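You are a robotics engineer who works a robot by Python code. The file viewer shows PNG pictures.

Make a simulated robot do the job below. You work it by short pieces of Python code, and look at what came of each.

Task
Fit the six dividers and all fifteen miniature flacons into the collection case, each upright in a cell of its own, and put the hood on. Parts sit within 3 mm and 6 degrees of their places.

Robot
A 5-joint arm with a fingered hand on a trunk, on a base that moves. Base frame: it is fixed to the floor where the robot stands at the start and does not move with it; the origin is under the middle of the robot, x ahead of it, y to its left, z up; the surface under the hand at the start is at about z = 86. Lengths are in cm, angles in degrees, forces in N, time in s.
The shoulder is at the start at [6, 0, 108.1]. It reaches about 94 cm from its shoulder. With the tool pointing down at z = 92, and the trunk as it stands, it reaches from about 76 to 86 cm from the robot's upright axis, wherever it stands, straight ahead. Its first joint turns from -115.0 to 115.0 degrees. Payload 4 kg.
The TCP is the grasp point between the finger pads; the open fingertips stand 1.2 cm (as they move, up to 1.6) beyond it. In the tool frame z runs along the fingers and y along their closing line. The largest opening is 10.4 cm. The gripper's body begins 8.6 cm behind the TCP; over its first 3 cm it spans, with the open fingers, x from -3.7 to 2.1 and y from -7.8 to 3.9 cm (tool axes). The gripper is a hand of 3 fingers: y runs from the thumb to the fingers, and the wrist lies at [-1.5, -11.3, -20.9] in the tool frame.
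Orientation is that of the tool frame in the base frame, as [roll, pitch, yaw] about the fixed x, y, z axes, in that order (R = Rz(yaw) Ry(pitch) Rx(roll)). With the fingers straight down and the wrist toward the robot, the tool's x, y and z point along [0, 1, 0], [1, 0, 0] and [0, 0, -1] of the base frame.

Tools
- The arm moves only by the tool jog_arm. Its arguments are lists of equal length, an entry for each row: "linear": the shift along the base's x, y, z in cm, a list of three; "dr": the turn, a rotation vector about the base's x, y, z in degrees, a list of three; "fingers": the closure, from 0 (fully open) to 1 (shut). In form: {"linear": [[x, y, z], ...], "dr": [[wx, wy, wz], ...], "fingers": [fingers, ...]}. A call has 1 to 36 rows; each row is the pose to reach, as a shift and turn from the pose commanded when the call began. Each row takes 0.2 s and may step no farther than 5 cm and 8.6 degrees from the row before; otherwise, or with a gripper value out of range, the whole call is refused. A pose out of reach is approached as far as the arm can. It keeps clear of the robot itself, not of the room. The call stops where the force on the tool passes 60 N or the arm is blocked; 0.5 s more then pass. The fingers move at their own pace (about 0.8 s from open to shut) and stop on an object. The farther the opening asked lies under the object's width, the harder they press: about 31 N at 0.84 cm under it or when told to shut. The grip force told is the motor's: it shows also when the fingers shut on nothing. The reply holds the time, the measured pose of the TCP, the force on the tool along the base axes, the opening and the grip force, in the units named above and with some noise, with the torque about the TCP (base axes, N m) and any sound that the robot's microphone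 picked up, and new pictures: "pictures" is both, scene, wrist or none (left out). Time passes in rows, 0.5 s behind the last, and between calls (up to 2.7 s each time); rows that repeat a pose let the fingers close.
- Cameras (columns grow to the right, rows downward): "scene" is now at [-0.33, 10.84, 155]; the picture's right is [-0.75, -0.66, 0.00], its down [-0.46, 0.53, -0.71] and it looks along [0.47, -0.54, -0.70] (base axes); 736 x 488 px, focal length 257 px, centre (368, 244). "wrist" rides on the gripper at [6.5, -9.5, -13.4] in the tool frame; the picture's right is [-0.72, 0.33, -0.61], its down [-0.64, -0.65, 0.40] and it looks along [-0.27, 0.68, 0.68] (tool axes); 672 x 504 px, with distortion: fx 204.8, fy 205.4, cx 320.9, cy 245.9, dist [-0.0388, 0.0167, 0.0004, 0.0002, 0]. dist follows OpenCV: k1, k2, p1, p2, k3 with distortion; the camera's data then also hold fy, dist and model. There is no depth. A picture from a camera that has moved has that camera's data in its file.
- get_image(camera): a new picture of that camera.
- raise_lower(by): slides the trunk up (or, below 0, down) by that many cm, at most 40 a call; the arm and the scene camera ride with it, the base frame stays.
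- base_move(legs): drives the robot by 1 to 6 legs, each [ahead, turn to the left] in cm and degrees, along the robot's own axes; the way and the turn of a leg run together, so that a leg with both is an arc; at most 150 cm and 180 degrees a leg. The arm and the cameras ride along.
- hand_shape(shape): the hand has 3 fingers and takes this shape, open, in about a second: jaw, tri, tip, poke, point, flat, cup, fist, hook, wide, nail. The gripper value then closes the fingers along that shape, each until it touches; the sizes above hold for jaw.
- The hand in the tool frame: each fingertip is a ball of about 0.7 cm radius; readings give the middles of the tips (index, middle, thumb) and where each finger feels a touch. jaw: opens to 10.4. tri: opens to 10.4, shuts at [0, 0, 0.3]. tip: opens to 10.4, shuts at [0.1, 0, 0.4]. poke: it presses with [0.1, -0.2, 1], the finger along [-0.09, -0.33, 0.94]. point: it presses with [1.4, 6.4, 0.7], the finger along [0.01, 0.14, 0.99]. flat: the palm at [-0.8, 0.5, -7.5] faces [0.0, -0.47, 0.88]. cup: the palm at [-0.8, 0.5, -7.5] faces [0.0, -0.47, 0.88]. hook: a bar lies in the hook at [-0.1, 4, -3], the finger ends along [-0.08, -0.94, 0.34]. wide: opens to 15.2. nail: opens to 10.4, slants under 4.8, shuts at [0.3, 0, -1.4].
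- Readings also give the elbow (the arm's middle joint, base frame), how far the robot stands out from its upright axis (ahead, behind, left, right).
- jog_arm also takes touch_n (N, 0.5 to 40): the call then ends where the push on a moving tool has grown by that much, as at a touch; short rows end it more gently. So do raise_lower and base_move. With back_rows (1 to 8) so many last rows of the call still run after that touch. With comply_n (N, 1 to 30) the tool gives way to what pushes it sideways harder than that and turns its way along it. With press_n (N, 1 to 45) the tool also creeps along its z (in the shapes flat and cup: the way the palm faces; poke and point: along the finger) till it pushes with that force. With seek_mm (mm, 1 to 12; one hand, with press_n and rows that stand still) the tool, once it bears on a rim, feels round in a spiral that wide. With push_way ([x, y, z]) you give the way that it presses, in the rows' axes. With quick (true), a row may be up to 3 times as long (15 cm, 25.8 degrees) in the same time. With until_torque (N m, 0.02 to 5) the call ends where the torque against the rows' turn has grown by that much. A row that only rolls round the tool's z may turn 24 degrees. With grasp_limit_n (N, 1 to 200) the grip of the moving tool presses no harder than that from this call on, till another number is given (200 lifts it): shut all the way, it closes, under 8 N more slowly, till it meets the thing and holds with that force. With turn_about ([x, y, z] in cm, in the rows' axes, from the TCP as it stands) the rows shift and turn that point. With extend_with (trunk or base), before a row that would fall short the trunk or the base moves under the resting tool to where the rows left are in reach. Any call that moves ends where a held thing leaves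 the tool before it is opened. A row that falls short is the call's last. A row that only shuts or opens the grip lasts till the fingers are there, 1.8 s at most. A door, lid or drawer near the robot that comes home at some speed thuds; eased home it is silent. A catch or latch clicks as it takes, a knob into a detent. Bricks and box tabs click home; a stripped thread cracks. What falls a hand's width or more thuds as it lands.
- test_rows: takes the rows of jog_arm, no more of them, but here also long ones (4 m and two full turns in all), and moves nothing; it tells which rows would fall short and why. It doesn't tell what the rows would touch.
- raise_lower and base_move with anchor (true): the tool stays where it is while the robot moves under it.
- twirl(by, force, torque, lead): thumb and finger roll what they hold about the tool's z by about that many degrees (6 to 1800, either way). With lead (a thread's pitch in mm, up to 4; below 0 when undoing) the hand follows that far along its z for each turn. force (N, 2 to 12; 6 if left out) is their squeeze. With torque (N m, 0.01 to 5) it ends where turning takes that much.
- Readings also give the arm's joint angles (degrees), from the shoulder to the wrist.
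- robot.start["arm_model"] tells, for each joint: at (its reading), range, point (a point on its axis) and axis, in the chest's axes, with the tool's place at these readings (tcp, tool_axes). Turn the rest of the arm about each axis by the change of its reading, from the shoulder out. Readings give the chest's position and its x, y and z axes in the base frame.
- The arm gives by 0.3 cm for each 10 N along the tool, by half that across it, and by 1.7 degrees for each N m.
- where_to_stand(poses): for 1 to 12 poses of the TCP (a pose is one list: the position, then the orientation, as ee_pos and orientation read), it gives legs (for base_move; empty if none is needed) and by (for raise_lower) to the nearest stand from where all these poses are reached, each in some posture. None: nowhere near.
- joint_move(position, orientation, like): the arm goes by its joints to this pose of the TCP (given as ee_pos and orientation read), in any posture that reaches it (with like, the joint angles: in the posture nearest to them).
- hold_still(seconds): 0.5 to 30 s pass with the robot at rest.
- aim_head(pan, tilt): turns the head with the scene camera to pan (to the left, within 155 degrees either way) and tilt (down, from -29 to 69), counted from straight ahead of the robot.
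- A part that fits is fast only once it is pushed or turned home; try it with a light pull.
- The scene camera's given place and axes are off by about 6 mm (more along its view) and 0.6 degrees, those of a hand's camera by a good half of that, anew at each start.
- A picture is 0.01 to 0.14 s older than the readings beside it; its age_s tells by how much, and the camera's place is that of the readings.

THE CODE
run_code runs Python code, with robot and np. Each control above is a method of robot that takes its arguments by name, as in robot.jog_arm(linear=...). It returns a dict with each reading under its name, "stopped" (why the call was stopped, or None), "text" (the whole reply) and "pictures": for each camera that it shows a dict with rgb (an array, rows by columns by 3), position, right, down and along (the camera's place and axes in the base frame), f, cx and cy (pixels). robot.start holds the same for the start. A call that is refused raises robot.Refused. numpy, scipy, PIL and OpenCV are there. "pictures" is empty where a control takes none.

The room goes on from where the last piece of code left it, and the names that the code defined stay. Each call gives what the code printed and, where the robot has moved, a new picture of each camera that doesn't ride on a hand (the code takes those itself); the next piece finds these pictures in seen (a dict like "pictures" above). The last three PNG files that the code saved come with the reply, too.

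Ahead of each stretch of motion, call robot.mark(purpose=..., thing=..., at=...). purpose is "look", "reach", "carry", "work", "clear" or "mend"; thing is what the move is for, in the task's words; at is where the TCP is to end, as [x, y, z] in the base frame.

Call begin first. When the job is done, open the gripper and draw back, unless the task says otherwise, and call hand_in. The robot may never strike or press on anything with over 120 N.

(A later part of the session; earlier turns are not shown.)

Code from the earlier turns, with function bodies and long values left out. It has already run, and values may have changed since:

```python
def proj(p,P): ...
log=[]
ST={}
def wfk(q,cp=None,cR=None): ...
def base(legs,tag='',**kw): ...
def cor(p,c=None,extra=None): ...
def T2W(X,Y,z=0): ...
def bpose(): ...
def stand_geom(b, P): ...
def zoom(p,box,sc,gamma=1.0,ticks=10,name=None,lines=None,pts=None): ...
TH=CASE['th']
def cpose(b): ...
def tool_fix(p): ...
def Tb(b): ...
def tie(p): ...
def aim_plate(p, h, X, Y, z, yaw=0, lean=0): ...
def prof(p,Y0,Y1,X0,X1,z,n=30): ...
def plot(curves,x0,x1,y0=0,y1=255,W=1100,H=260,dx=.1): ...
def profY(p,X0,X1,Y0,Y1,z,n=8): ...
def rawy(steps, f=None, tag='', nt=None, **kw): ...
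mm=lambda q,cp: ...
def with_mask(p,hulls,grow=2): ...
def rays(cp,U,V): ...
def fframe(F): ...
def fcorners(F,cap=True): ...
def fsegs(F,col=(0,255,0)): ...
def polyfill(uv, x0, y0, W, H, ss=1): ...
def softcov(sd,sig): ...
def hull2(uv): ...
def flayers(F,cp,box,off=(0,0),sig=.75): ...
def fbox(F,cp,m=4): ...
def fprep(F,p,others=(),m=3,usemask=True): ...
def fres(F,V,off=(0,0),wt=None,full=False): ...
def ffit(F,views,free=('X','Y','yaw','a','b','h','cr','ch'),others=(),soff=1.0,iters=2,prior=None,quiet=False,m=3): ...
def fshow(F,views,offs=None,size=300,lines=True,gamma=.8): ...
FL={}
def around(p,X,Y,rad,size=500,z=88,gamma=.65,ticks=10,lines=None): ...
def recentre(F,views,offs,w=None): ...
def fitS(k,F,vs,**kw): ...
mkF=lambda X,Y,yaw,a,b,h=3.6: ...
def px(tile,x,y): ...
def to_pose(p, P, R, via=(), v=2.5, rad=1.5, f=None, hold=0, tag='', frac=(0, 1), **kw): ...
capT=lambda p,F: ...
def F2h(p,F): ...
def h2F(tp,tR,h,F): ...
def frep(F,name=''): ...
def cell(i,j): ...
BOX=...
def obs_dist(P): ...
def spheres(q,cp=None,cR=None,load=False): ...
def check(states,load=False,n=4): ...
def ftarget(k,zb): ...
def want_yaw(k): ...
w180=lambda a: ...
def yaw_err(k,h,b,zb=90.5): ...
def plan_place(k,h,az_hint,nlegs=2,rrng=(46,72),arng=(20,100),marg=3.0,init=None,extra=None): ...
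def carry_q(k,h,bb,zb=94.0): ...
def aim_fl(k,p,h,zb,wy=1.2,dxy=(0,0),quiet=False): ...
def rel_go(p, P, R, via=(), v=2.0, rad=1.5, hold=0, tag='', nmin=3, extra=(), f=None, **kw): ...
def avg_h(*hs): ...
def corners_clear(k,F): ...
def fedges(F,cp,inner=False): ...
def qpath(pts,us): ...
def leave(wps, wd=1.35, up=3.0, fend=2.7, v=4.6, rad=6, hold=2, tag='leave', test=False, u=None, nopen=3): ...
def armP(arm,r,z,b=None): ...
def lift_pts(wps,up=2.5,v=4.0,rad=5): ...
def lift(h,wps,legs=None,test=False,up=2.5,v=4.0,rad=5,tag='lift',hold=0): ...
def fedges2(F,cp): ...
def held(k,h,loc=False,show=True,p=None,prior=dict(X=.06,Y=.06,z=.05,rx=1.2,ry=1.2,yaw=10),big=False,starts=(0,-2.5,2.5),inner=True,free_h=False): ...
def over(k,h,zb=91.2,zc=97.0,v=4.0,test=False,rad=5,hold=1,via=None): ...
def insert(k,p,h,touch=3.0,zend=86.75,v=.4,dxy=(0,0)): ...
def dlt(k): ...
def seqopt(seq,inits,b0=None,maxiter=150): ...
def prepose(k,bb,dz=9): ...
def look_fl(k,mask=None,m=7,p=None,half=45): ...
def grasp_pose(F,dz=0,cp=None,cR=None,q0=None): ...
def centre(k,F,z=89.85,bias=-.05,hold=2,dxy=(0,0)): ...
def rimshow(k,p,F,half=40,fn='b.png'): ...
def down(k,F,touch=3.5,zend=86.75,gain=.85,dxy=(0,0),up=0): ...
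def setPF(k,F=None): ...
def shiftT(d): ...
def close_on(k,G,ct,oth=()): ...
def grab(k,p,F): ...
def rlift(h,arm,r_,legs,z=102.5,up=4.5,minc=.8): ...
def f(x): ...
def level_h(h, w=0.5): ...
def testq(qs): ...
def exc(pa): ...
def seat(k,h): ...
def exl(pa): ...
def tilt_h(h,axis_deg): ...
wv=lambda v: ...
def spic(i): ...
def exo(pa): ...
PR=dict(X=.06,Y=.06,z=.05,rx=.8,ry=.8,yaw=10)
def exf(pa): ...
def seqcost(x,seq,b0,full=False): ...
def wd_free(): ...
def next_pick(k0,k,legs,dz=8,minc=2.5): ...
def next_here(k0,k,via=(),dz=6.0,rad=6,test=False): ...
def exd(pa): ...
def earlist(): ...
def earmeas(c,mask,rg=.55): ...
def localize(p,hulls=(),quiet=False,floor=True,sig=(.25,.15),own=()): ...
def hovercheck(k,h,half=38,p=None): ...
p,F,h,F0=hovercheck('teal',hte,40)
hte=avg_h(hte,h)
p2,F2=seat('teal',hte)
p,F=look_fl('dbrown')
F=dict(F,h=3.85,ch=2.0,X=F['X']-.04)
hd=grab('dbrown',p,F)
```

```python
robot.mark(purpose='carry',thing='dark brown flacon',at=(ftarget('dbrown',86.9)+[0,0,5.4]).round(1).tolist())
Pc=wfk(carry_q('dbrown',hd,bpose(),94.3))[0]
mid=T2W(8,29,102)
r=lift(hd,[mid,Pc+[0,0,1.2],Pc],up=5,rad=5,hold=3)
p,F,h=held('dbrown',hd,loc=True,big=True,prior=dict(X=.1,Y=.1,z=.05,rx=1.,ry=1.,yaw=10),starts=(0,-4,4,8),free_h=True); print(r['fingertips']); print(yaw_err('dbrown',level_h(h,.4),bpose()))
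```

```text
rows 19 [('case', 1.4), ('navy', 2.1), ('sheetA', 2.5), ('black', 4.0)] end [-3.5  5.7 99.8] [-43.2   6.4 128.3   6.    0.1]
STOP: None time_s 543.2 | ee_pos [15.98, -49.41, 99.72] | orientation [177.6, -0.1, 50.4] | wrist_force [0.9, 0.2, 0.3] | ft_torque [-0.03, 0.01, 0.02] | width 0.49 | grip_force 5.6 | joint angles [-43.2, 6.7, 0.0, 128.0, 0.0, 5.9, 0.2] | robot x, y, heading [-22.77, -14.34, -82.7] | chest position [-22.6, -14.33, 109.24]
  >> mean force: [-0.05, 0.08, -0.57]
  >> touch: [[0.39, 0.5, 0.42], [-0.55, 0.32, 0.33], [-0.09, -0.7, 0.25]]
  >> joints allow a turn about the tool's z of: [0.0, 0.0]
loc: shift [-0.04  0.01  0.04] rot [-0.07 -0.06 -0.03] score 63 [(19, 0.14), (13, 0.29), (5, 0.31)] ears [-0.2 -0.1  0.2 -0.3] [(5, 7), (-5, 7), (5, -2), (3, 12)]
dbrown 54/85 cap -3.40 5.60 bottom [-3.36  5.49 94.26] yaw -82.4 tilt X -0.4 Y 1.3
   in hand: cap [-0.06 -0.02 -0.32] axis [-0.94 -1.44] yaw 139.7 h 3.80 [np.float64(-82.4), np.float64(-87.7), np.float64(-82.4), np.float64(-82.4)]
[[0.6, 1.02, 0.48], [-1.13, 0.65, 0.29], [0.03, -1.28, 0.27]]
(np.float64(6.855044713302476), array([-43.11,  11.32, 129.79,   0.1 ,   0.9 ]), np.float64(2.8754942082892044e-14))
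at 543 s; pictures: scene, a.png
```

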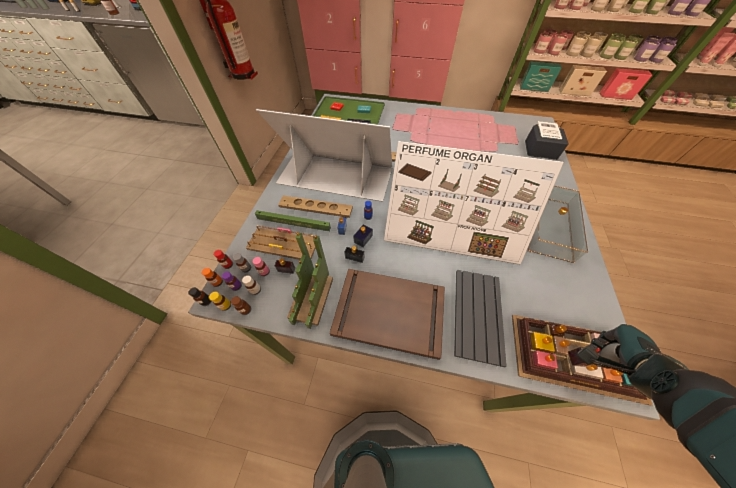

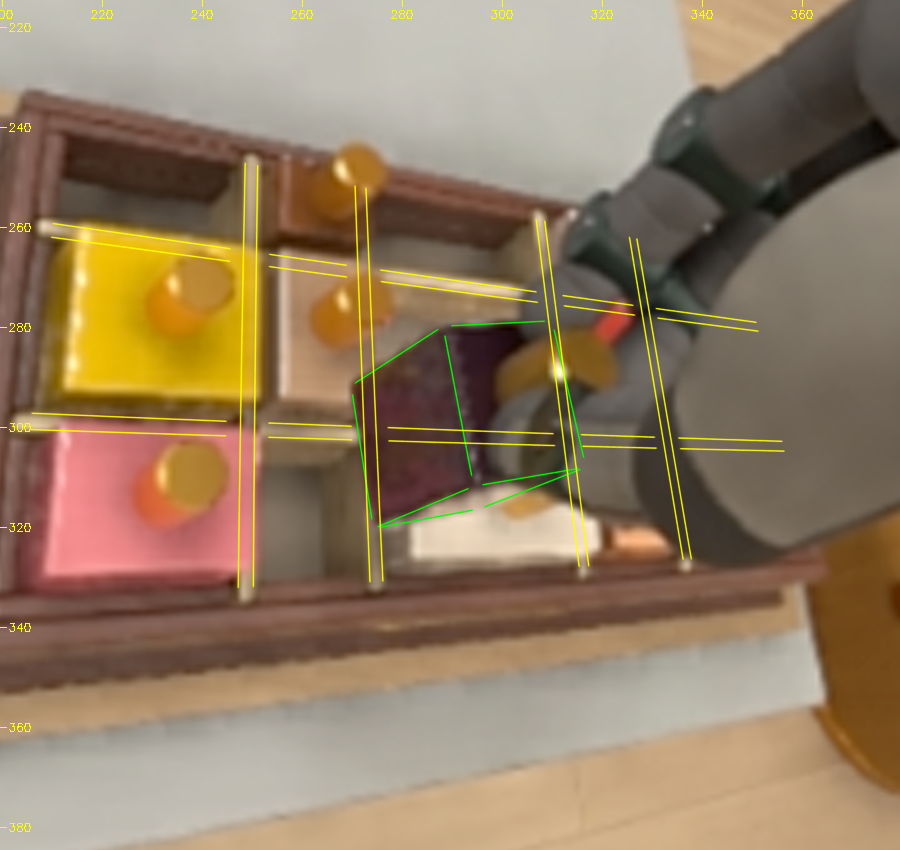

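```python
hd=level_h(h,.4); FL['dbrown']['h']=3.85
def exn(pa):
    b=pa[-1]; a3,r3,aa3=stand_geom(b,T2W(FL['navy']['X'],FL['navy']['Y'],0)); Pe=wfk(ST['q'],*cpose(b))[0]
    return .3*max(0,r3-75)**2+.3*max(0,aa3-97)**2+.02*np.sum((Pe-ST['p'])[:2]**2)
legs,bb=plan_place('dbrown',hd,-40,1,rrng=(44,72),arng=(10,96),marg=4.5,extra=exn,init=[[-8,-6]]); print(np.array(stand_geom(bb,T2W(FL['navy']['X'],FL['navy']['Y'],0)))-[TH,0,0])
```

```text
legs [[-9.66, -6.22]] end [-47.6  45.4 -82.1] az -39.6 r 54.9 arm 42.5 yaw err 0.04 ik 0.00 {'table': 14.8}
  arm as it is: [('case', 1.4), ('sheetA', 26.0), ('hood', 28.6), ('sheetfoot', 34.9)] ends at [-8.7 10.6 99.8]
[14.17 73.39 96.28]
at 543 s; pictures: none, as the robot has not moved
```

```python
r=base(legs,'trim dbrown'); print(Tb(bpose()))
p,F,h=held('dbrown',hd,loc=True,big=True,prior=PR,starts=(0,-3,3)); hd=level_h(h,.4); er=yaw_err('dbrown',hd,bpose()); print(er)
P,R=aim_fl('dbrown',p,hd,90.3)
```

```text
STOP: None time_s 544.8 | ee_pos [11.05, -44.26, 99.83] | orientation [177.7, -0.1, 44.0] | wrist_force [-0.5, 0.4, -1.3] | ft_torque [0.04, -0.01, 0.0] | width 0.49 | grip_force 5.8 | joint angles [-43.2, 6.6, 0.0, 128.1, 0.0, 5.9, 0.1] | robot x, y, heading [-23.16, -5.49, -89.2] | chest position [-23.31, -5.21, 109.25]
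  >> touch: [[0.44, 0.51, 0.46], [-0.57, 0.26, 0.27], [-0.07, -0.75, 0.3]]
[-47.55  44.87 -82.26]
loc: shift [ 0.13 -0.05 -0.11] rot [ 0.02 -0.02  0.04] score 30 [(11, 0.32), (4, 0.18), (0, 0)] ears [-0.1 -0.1] [(5, -2), (3, 12)]
dbrown 56/89 cap -8.79 9.97 bottom [-8.77  9.99 94.2 ] yaw -89.0 tilt X -0.1 Y -0.3
   in hand: cap [-0.16  0.04 -0.44] axis [ 0.25 -2.48] yaw 139.9 h 3.85 [np.float64(-88.9), np.float64(-89.0), np.float64(-88.9)]
(np.float64(1.249119292262833), array([-43.2 ,  20.51, 116.5 ,   3.59,  -0.24]), np.float64(2.4270206839940007e-14))
aim [-3.65  5.74 95.82] [-43.   20.4 116.9   3.3   0.8] left: yaw 0.3 tilt [-0.4 -0.5]
at 545 s; pictures: scene, a.png
```

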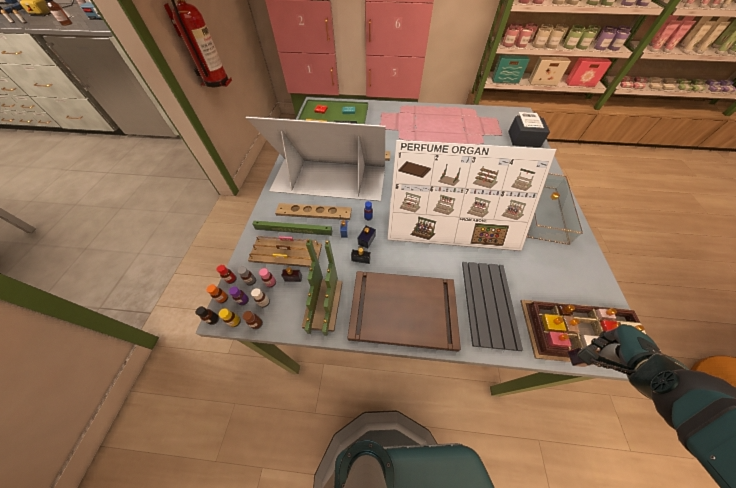

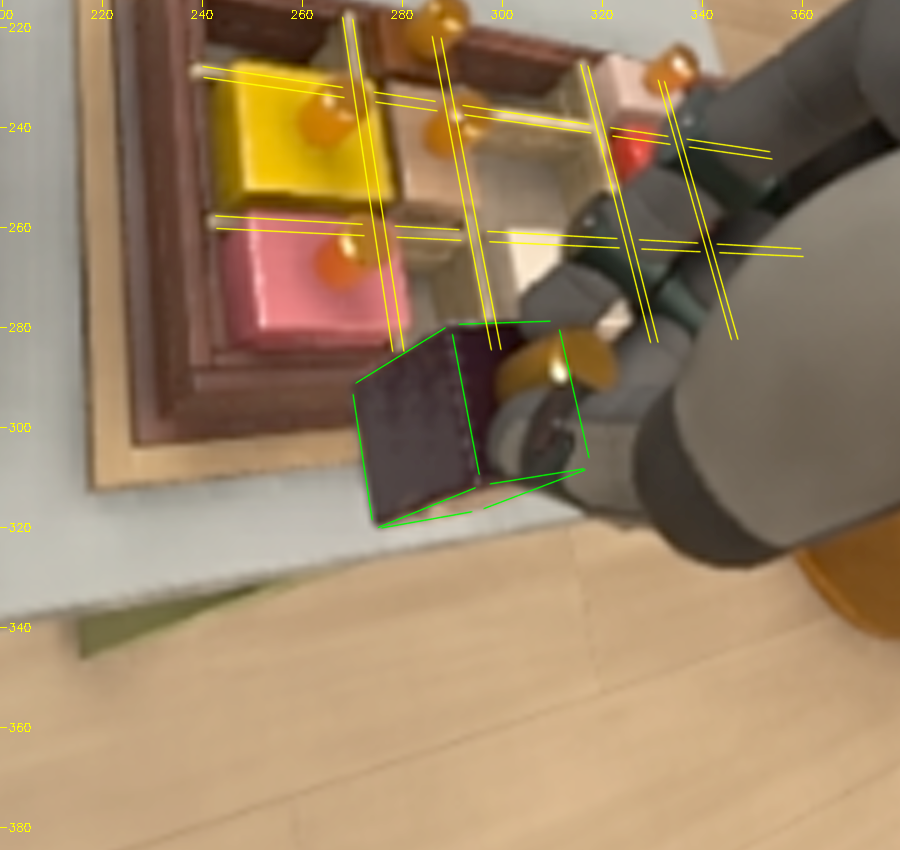

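```python
r=rel_go(p,P,R,via=[P+[0,0,4.0]],v=1.6,rad=1.2,hold=3,tag='hover dbrown')
p,F,h,F0=hovercheck('dbrown',hd,32)
```

```text
STOP: None time_s 547.2 | ee_pos [15.69, -49.1, 95.86] | orientation [177.4, -0.5, 43.7] | wrist_force [-0.2, -0.4, -1.3] | ft_torque [0.03, 0.05, 0.03] | width 0.47 | grip_force 5.4 | joint angles [-43.1, 20.3, 0.0, 117.0, 0.0, 3.1, 0.7] | robot x, y, heading [-23.16, -5.49, -89.2] | chest position [-23.31, -5.18, 109.25]
  >> mean force: [0.17, 0.08, -0.66]
  >> touch: [[0.4, 0.54, 0.35], [-0.65, 0.25, 0.33], [-0.12, -0.66, 0.32]]
  >> joints allow a turn about the tool's z of: [0.0, 0.0]
loc: shift [-0.02  0.12 -0.03] rot [-0.   -0.12 -0.12] score 55 [(17, 0.24), (18, 0.18), (2, 0.21)] ears [-0.3  0.  -0.5] [(-5, 7), (5, -2), (3, 12)]
dbrown 56/86 cap -3.69 5.79 bottom [-3.66  5.81 90.46] yaw -88.7 tilt X -0.3 Y -0.3
   in hand: cap [-0.16  0.02 -0.49] axis [ 0.03 -2.69] yaw 139.0 h 3.85 [np.float64(-88.7), np.float64(-88.7), np.float64(-88.7)]
   room -X 0.03 +X 0.24 -Y 0.34 +Y -0.08
   by the earlier hold cap -3.67 5.78 bottom [-3.62  5.8  90.41] yaw -89.5 tilt X -0.6 Y -0.2
   room -X 0.09 +X 0.21 -Y 0.34 +Y -0.05
cmd [-3.63  5.83 95.89] meas [-3.62  5.92 95.86] pic [-3.58  5.79 95.84]
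at 547 s; pictures: scene, a.png, b.png
```

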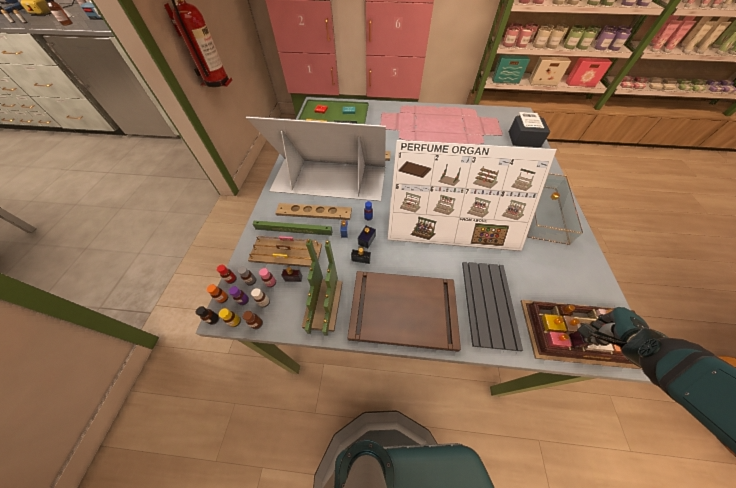

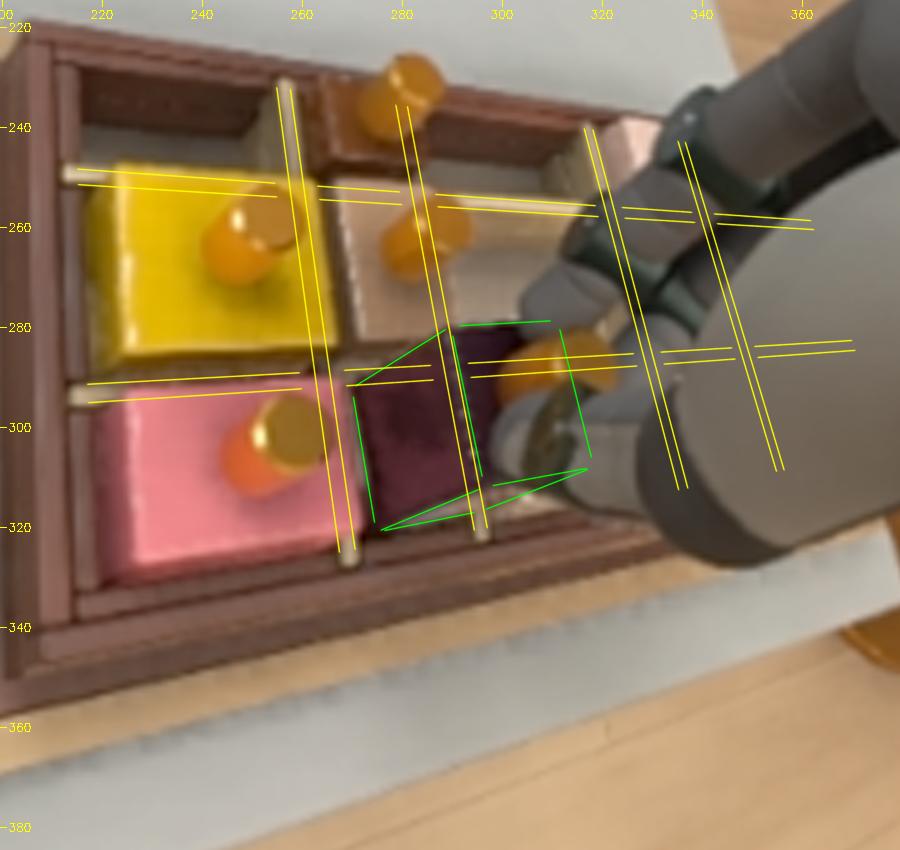

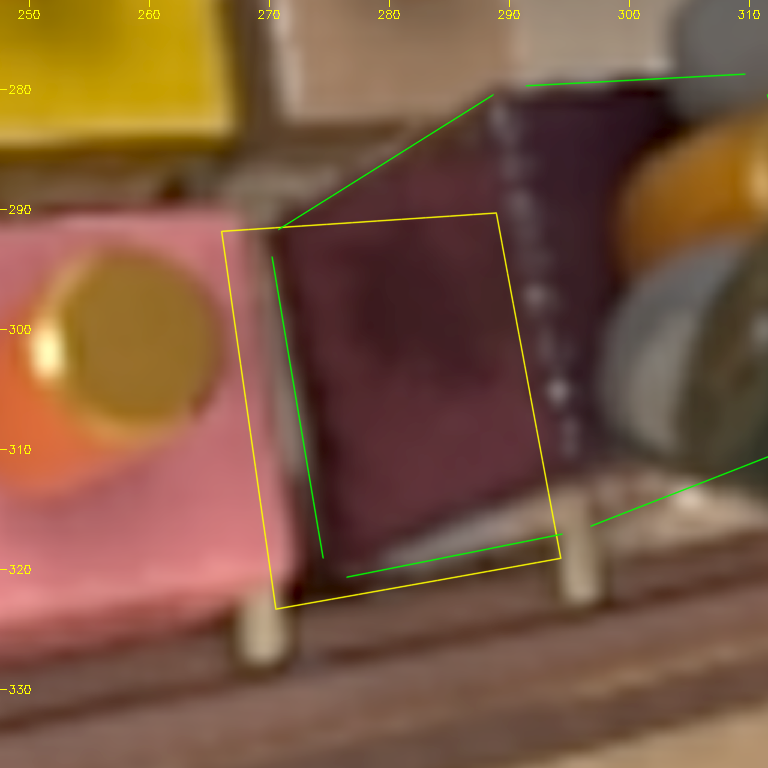

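```python
hd=avg_h(hd,h)
r=centre('dbrown',h2F(*tool_fix(p),hd,FL['dbrown']),z=89.9,bias=0,dxy=(-.02,0))
p,F,h,F0=hovercheck('dbrown',hd,32)
```

```text
shift [ 0.07 -0.2  -0.54]
STOP: None time_s 548.1 | ee_pos [15.66, -49.32, 95.37] | orientation [177.6, -0.5, 43.3] | wrist_force [0.5, 0.2, -0.6] | ft_torque [-0.02, -0.01, 0.01] | width 0.47 | grip_force 5.4 | joint angles [-43.0, 21.1, 0.0, 116.6, 0.0, 2.9, 0.8] | robot x, y, heading [-23.16, -5.49, -89.2] | chest position [-23.31, -5.19, 109.25]
  >> mean force: [-0.24, -0.4, -0.22]
  >> touch: [[0.36, 0.5, 0.47], [-0.54, 0.34, 0.34], [-0.14, -0.7, 0.23]]
  >> joints allow a turn about the tool's z of: [0.0, 0.0]
loc: shift [ 0.01  0.02 -0.03] rot [-0.05 -0.11 -0.09] score 53 [(20, 0.26), (17, 0.12), (2, 0.25)] ears [-0.5  0.1 -0.5] [(-5, 7), (5, -2), (3, 12)]
dbrown 61/85 cap -3.65 5.52 bottom [-3.6   5.59 90.04] yaw -88.6 tilt X -0.6 Y -0.8
   in hand: cap [-0.19  0.02 -0.51] axis [ 0.48 -2.62] yaw 138.7 h 3.85 [np.float64(-88.7), np.float64(-88.6), np.float64(-88.6)]
   room -X 0.09 +X 0.17 -Y 0.12 +Y 0.14
   by the earlier hold cap -3.62 5.54 bottom [-3.59  5.58 90.  ] yaw -89.4 tilt X -0.4 Y -0.5
   room -X 0.11 +X 0.18 -Y 0.12 +Y 0.17
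cmd [-3.56  5.61 95.35] meas [-3.63  5.7  95.37] pic [-3.55  5.66 95.4 ]
at 548 s; pictures: scene, a.png, b.png
```

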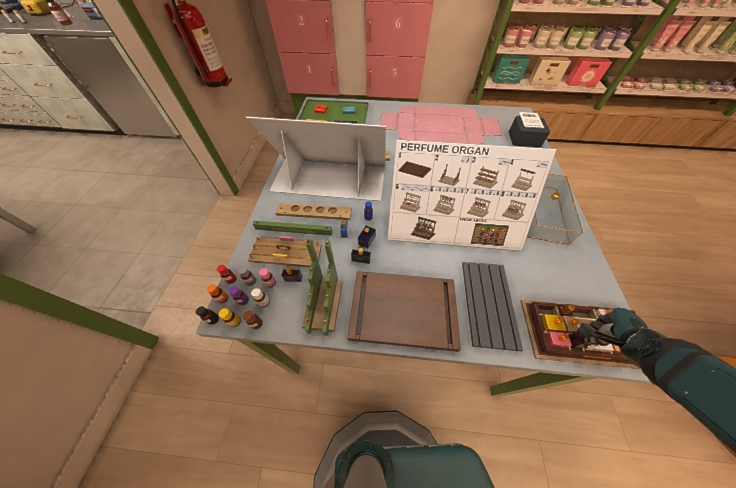

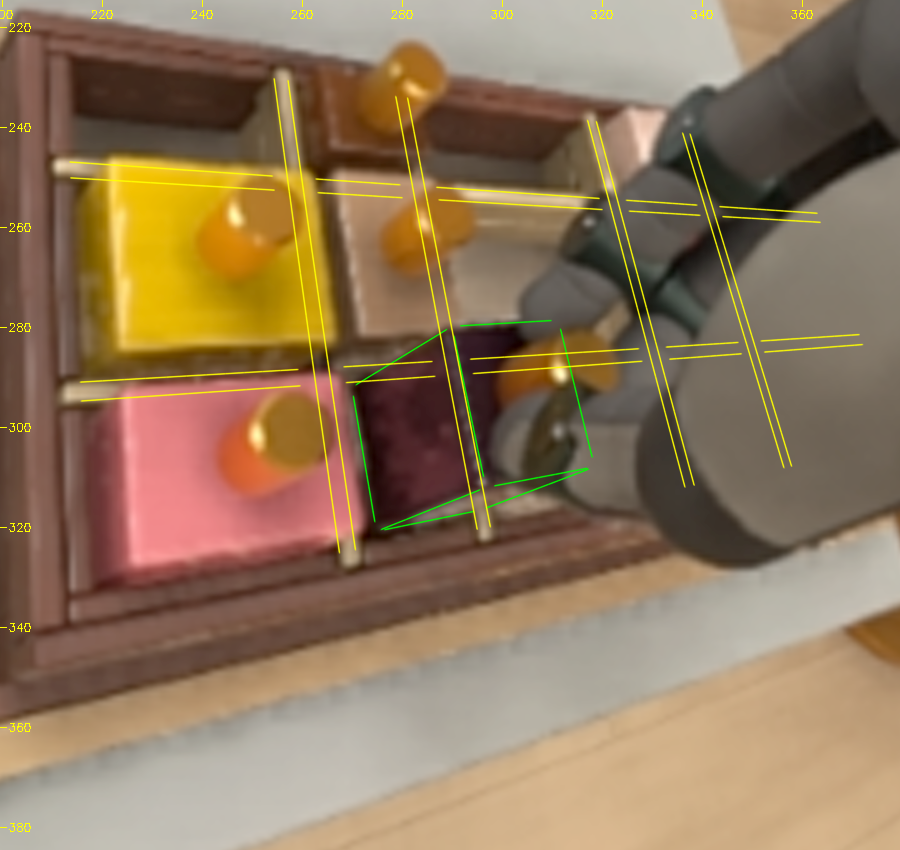

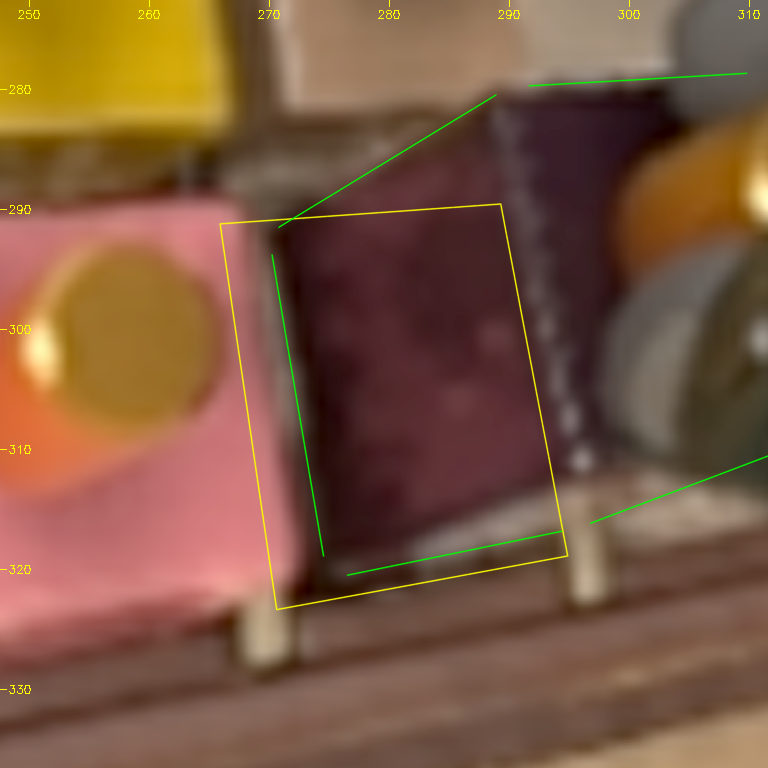

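```python
r=down('dbrown',F0,gain=.8,zend=86.85,dxy=(0,-.04))
p2,F2=seat('dbrown',hd)
```

```text
STOP: None time_s 550.4 | ee_pos [15.72, -49.59, 92.29] | orientation [177.6, -0.5, 43.2] | wrist_force [0.3, 0.6, 2.0] | ft_torque [0.04, 0.02, 0.04] | width 0.47 | grip_force 5.5 | joint angles [-43.0, 25.1, 0.0, 117.0, 0.0, -1.5, 0.8] | robot x, y, heading [-23.16, -5.49, -89.2] | chest position [-23.32, -5.17, 109.26]
  >> touch: [[0.34, 0.52, 0.38], [-0.58, 0.19, 0.31], [-0.12, -0.73, 0.31]]
  >> joints allow a turn about the tool's z of: [0.0, 0.0]
   shift 0.03 -0.02 went -3.08 of -3.15
loc: shift [-0.12  0.1   0.13] rot [-0.01 -0.02  0.02] score 40 [(19, 0.06), (15, 0.11), (0, 0)] ears [-0.1] [(3, 12)]
dbrown cap -3.67 5.49 bottom [-3.64  5.53 87.1 ] yaw -89.3 tilt X -0.2 Y -0.5
   room -X 0.06 +X 0.23 -Y 0.06 +Y 0.22
at 550 s; pictures: scene, b.png
```

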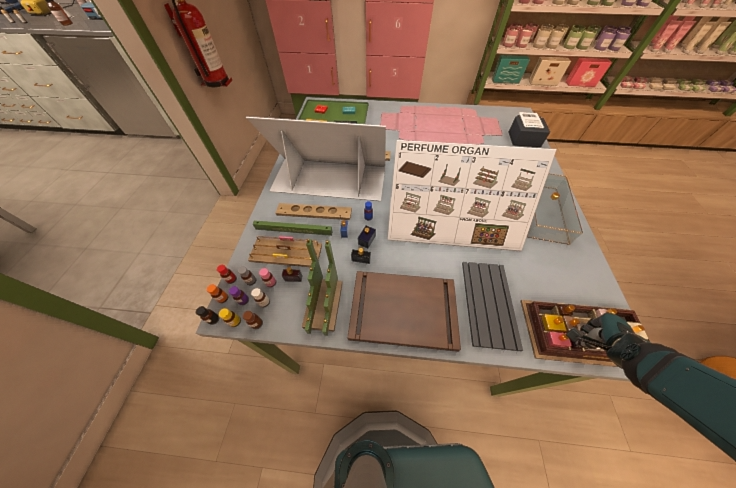

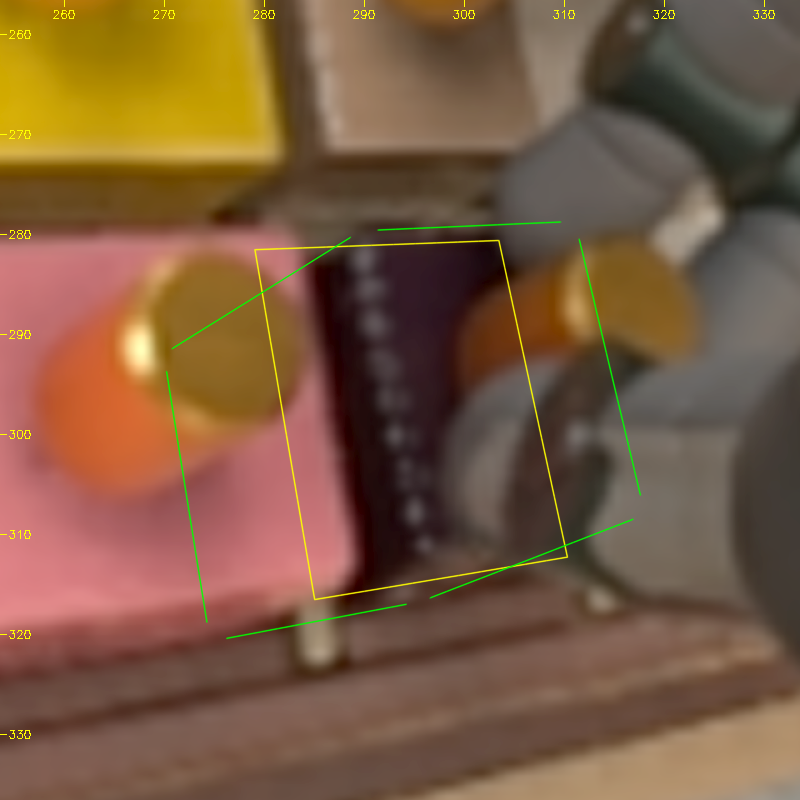

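```python
setPF('dbrown',F2)
next_here('dbrown','navy',dz=6.5,rad=6,test=True)
P,R,q,e=grasp_pose(FL['navy'],0); q6=grasp_pose(FL['navy'],6.5)[2]; print(check([(q,None)],n=7),check([(q6,None)],n=7)); print(testq([q6,q])[:100])
```

```text
[23.88 58.98 97.88] [-96.89  47.1   67.38  26.22   0.01] (np.float64(7.830396910809273), np.float64(73.41756129726458), np.float64(96.89073640682278)) [('navy', -1.4), ('frames1', 1.4), ('black', 3.1), ('frames2', 3.8)]
rows 24 [('frames1', 3.7), ('case', 4.0), ('navy', 5.1), ('sheetA', 5.7)]
[('navy', -1.4), ('frames1', 1.4), ('black', 3.1), ('frames2', 3.8), ('blue', 4.2), ('sheetA', 4.4), ('blueb', 4.6)] [('frames1', 3.7), ('navy', 5.1), ('sheetA', 6.8), ('black', 7.8), ('blueb', 7.8), ('blue', 8.2), ('frames2', 9.6)]
would fall short: row 1 (row 1: the arm can't take that pose from this posture; short by 42.1 cm and
at 550 s; pictures: scene
```

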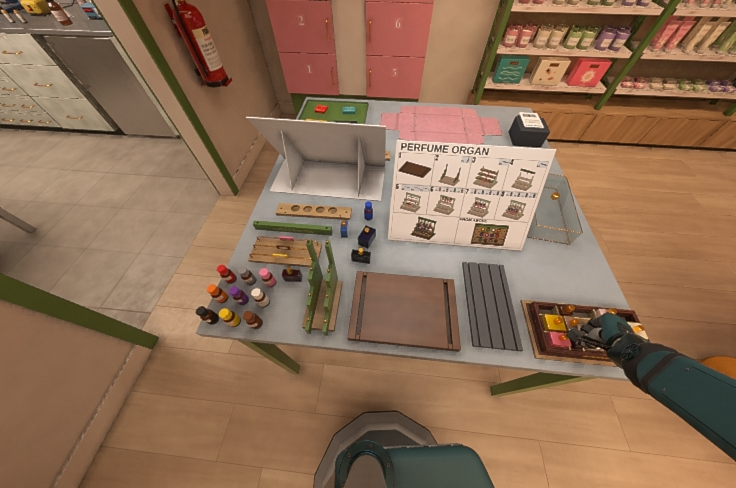

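```python
def boxlines(k,col=(0,255,255)):
    x0,x1,y0,y1,zt=BOX[k]; cs=[T2W(x,y,zt) for x,y in((x0,y0),(x1,y0),(x1,y1),(x0,y1))]; return [(cs[j],cs[(j+1)%4],col) for j in range(4)]
ids=[i for i,(t,r_) in enumerate(log) if t in('to case orange','to teal','trim dbrown')]; print(ids)
for i,fn in zip(ids,'abc'):
    c=cor(spic(i)); u,v=np.ravel(proj(c,T2W(4,69,96)[None]))[:2].astype(int)
    zoom(c,(max(0,u-60),max(0,v-60),min(736,u+60),min(488,v+60)),7,.7,20,fn+'.png',lines=sum([boxlines('frames%d'%j) for j in (1,2,3,4)],[]))
```

```text
[194, 199, 211]
at 550 s; pictures: a.png, b.png, c.png
```

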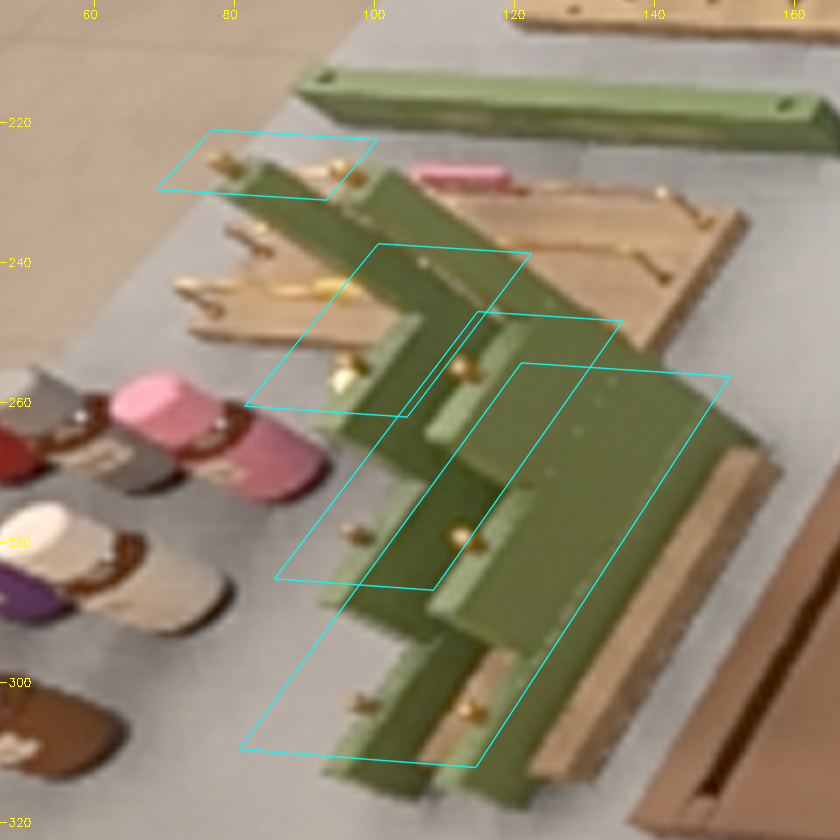

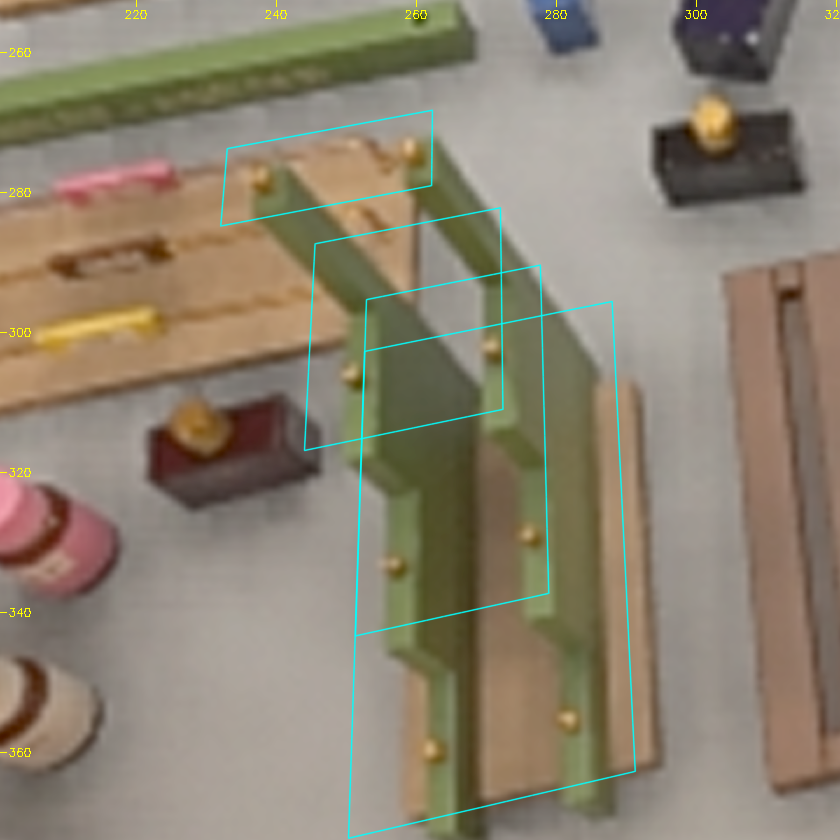

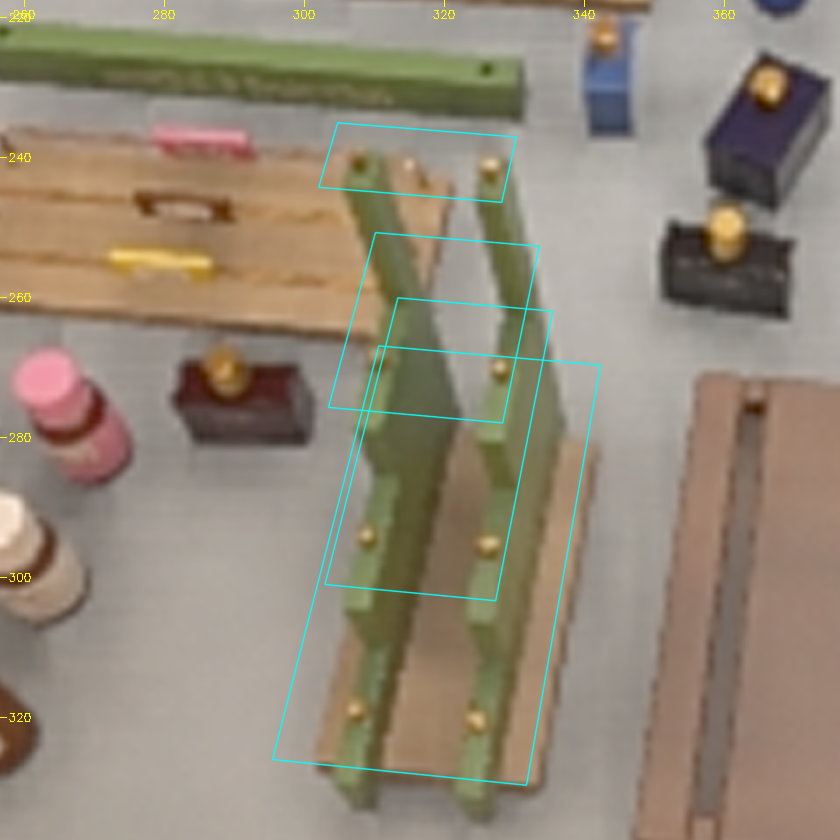

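```python
BOX['frames2']=(1.2,9.6,65.5,71.5,99.8); BOX['frames3']=(-3.6,9.6,65.5,71.5,95.2); BOX['frames4']=(-8.7,9.6,64,73,91.2)
r=next_here('dbrown','navy',dz=6.5,rad=6)
p,F=look_fl('navy',half=50)
```

```text
[23.88 58.98 97.88] [-96.89  47.1   67.38  26.22   0.01] (np.float64(7.830396910809273), np.float64(73.41756129726458), np.float64(96.89073640682278)) [('navy', -1.4), ('frames1', 1.4), ('black', 3.1), ('frames2', 3.8)]
rows 24 [('frames1', 3.7), ('case', 4.0), ('navy', 5.1), ('sheetA', 5.7)]
STOP: None time_s 556.0 | ee_pos [49.44, 0.38, 97.77] | orientation [177.7, 0.1, 97.7] | wrist_force [-0.5, 0.2, 0.1] | ft_torque [-0.04, -0.03, 0.0] | width 2.69 | grip_force 0.0 | joint angles [-96.8, 47.3, 0.0, 67.0, 0.0, 26.3, 0.0] | robot x, y, heading [-23.16, -5.49, -89.2] | chest position [-23.3, -5.17, 109.25]
  >> mean force: [0.4, -0.29, 0.26]
  >> joints allow a turn about the tool's z of: [0.0, 0.0]
X=23.99(0.01) Y=58.74(0.00) yaw=-21.58(0.07) h=3.72(0.01) ch=1.97(0.01) rms [12.9] offs [[0.0, 0.0]]
X=23.92(0.01) Y=58.76(0.00) yaw=-21.73(0.08) a=5.58(0.02) b=3.68(0.01) h=3.89(0.04) ch=1.91(0.02) rms [12.8] offs [[0.0, 0.0]]
   moved from the estimate by [-0.   -0.13 -0.21] dims 5.7 3.7
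at 556 s; pictures: scene, c.png, a.png, b.png
```

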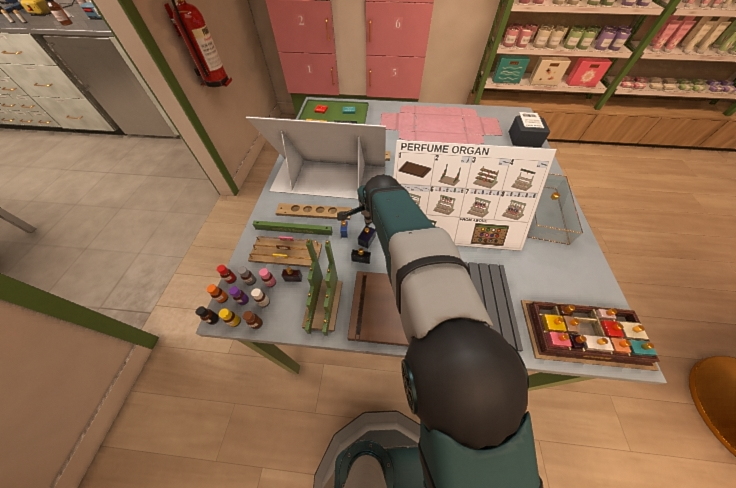

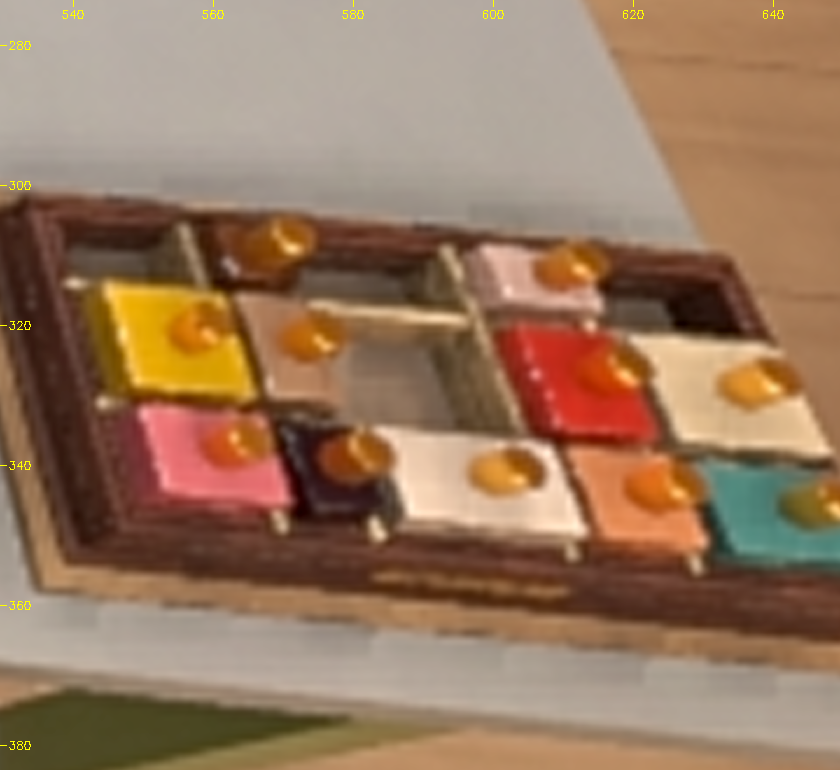

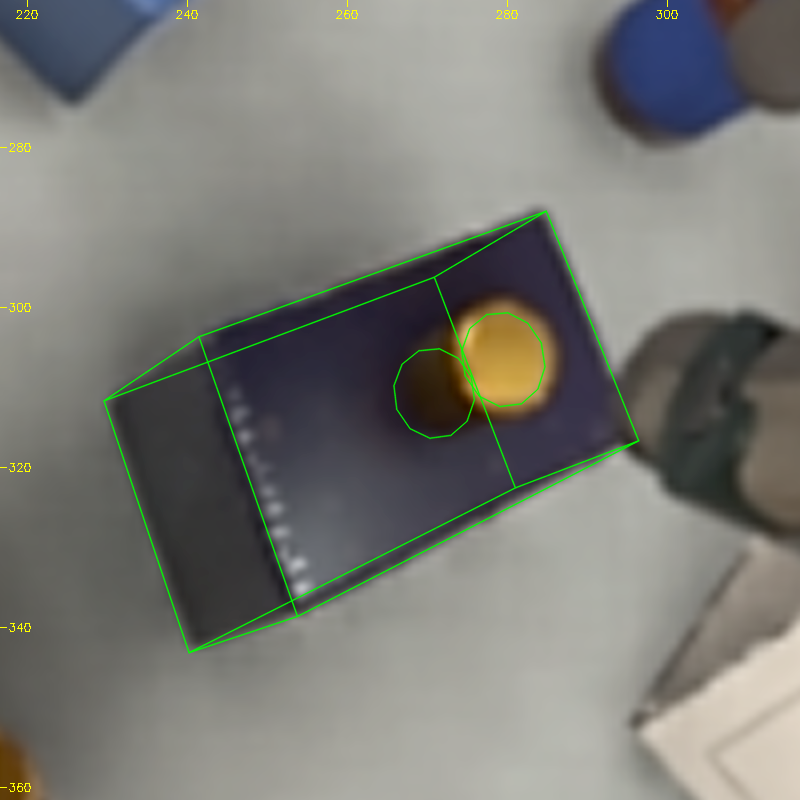

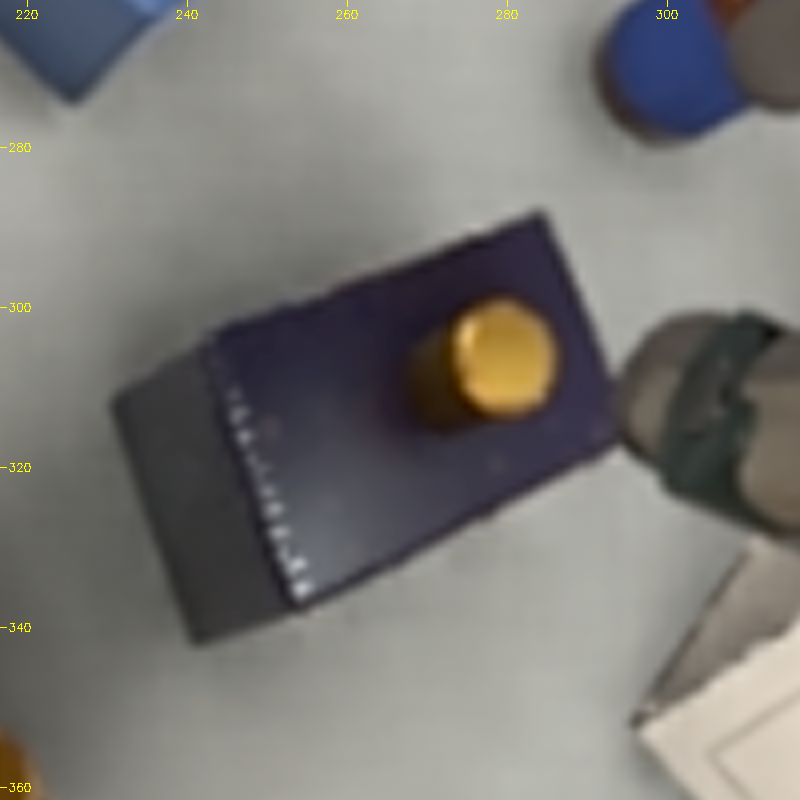

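```python
F=dict(F,h=3.87,ch=2.0,X=F['X']-.04)
hn=grab('navy',p,F)
if hn is not None:
    legs,bb=plan_place('navy',hn,-54,1,rrng=(44,74),arng=(0,96),marg=4.5,init=[[-22,-10]])
```

```text
STOP: None time_s 557.5 | ee_pos [49.22, 0.36, 91.66] | orientation [177.7, 0.1, 97.7] | wrist_force [0.0, -0.5, -0.1] | ft_torque [0.01, 0.03, -0.02] | width 2.69 | grip_force 0.1 | joint angles [-96.8, 51.7, 0.0, 69.6, 0.0, 19.4, 0.0] | robot x, y, heading [-23.16, -5.49, -89.2] | chest position [-23.31, -5.17, 109.25]
  >> mean force: [-0.03, 0.17, -0.23]
  >> joints allow a turn about the tool's z of: [0.0, 0.0]
X=24.06(0.00) Y=58.65(0.00) yaw=-21.94(0.10) rms [7.7] offs [[0.0, 0.0]]
cap top in tool [-0.28  0.15 -0.24]
STOP: None time_s 559.5 | ee_pos [49.23, 0.06, 91.53] | orientation [177.7, 0.1, 97.7] | wrist_force [-0.4, -0.5, 0.8] | ft_torque [-0.03, 0.01, 0.01] | width 0.72 | grip_force 6.8 | joint angles [-96.7, 51.8, 0.0, 69.5, 0.0, 19.3, -0.1] | robot x, y, heading [-23.16, -5.49, -89.2] | chest position [-23.3, -5.17, 109.25]
  >> mean force: [-0.13, -0.05, 0.17]
  >> touch: [[0.41, 0.7, 0.25], [-0.53, 0.42, 0.32], [0.07, -0.71, 0.31]]
  >> joints allow a turn about the tool's z of: [0.0, 0.0]
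[[0.62, 1.25, 0.43], [-1.1, 0.48, 0.33], [-0.13, -1.23, 0.32]]
X=24.03(0.00) Y=58.73(0.00) yaw=-21.66(0.08) rms [6.2] offs [[0.0, 0.0]]
cap top in tool [-0.04  0.12 -0.36]
legs [[-21.17, -63.9]] end [ -39.3   63.2 -146.2] az -54.1 r 74.1 arm 92.1 yaw err 0.01 ik 0.00 {'table': 7.9}
  arm as it is: [('case', -5.3), ('sheetA', -1.0), ('sheetfoot', 3.9), ('black', 4.4)] ends at [ 4.6  5.1 91.6]
at 560 s; pictures: scene, b.png, a.png
```

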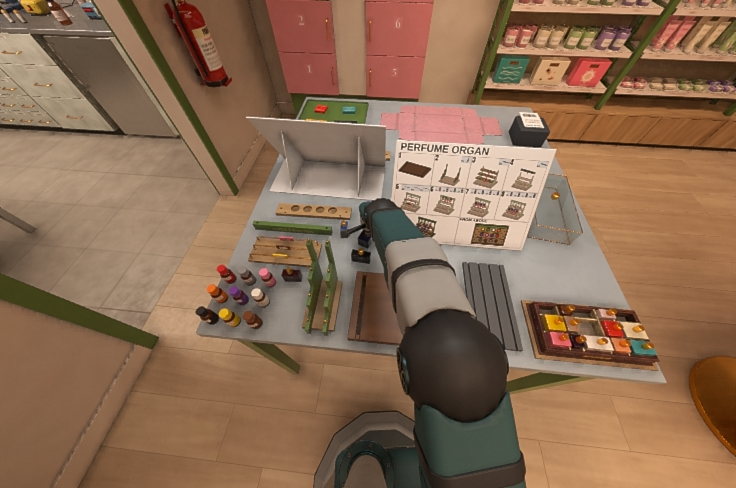

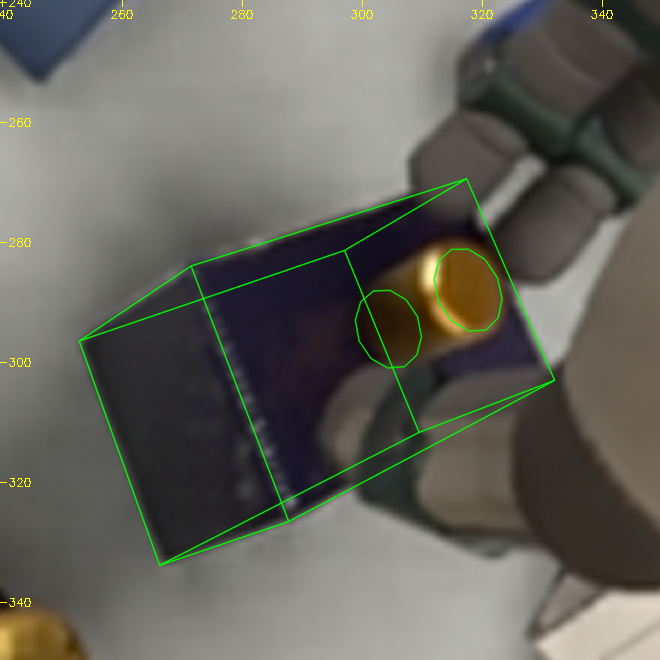

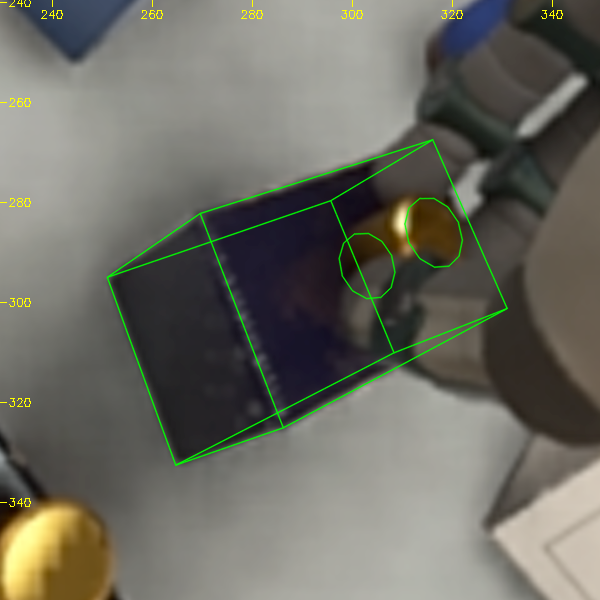

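```python
robot.mark(purpose='carry',thing='navy flacon',at=(ftarget('navy',86.9)+[0,0,5.4]).round(1).tolist())
for rm in (75,76.5):
    legs,bb=plan_place('navy',hn,-54,1,rrng=(44,rm),arng=(0,96),marg=4.5,init=[[-22,-30]])
legs,bb=plan_place('navy',hn,-54,2,rrng=(44,74),arng=(0,96),marg=4.5,init=[[-11,-35],[-11,35]],extra=lambda pa:.05*(Tb(pa[-1])[2]+78)**2)
print(np.array(stand_geom(bb,T2W(FL['maroon']['X'],FL['maroon']['Y'],0)))-[TH,0,0],check([(grasp_pose(FL['maroon'],0,*cpose(bb))[2],bb)],n=6))
for arm,r_ in [(50,62),(40,62)]: lift(hn,[armP(arm,r_,102.5)],legs,up=7,test=True)
```

```text
legs [[-21.92, -54.42]] end [ -40.5   64.8 -136.7] az -54.1 r 75.1 arm 82.6 yaw err 0.01 ik 0.00 {'table': 7.4}
  arm as it is: [('sheetA', -1.1), ('case', 2.7), ('black', 3.6), ('sheetfoot', 3.9)] ends at [12.4 14.7 91.6]
legs [[-23.06, -41.99]] end [ -42.4   66.9 -124.2] az -54.1 r 76.6 arm 70.2 yaw err 0.01 ik 0.00 {'legL': 14.6, 'table': 8.0}
  arm as it is: [('sheetA', -1.0), ('black', 2.6), ('frames1', 3.9), ('sheetfoot', 4.0)] ends at [20.  29.3 91.6]
legs [[-20.16, -26.71], [-0.96, 30.97]] end [-45.5  65.7 -78. ] az -54.0 r 74.0 arm 23.9 yaw err 0.02 ik 0.00 {'legL': 14.3, 'table': 11.2}
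  arm as it is: [('blue', -2.6), ('sheetA', -1.7), ('blueb', 1.4), ('black', 1.9)] ends at [24.8 84.9 91.6]
[18.36 55.7  96.35] [('maroon', -1.4), ('bottles', 1.3), ('frames1', 1.4), ('frames2', 1.5), ('frames3', 3.2), ('frames4', 3.6)]
rows 20 [('black', 1.5), ('frames1', 2.2), ('blue', 2.5), ('sheetA', 3.8)] end [  6.5   7.2 102.5] [-50.   24.9  96.8  19.   -0.1]
  drive [('case', 4.1), ('sheetA', 13.6), ('sheetfoot', 18.1), ('hood', 20.2)] ends [ 11.1  32.1 102.5]
rows 23 [('black', 1.5), ('frames1', 2.2), ('blue', 2.5), ('sheetA', 3.9)] end [  0.2  -1.6 102.5] [-40.   24.9  96.8  19.   -0.1]
  drive [('case', 4.1), ('sheetA', 18.5), ('sheetfoot', 23.7), ('hood', 25.2)] ends [  5.5  22.9 102.5]
at 560 s; pictures: none, as the robot has not moved
```

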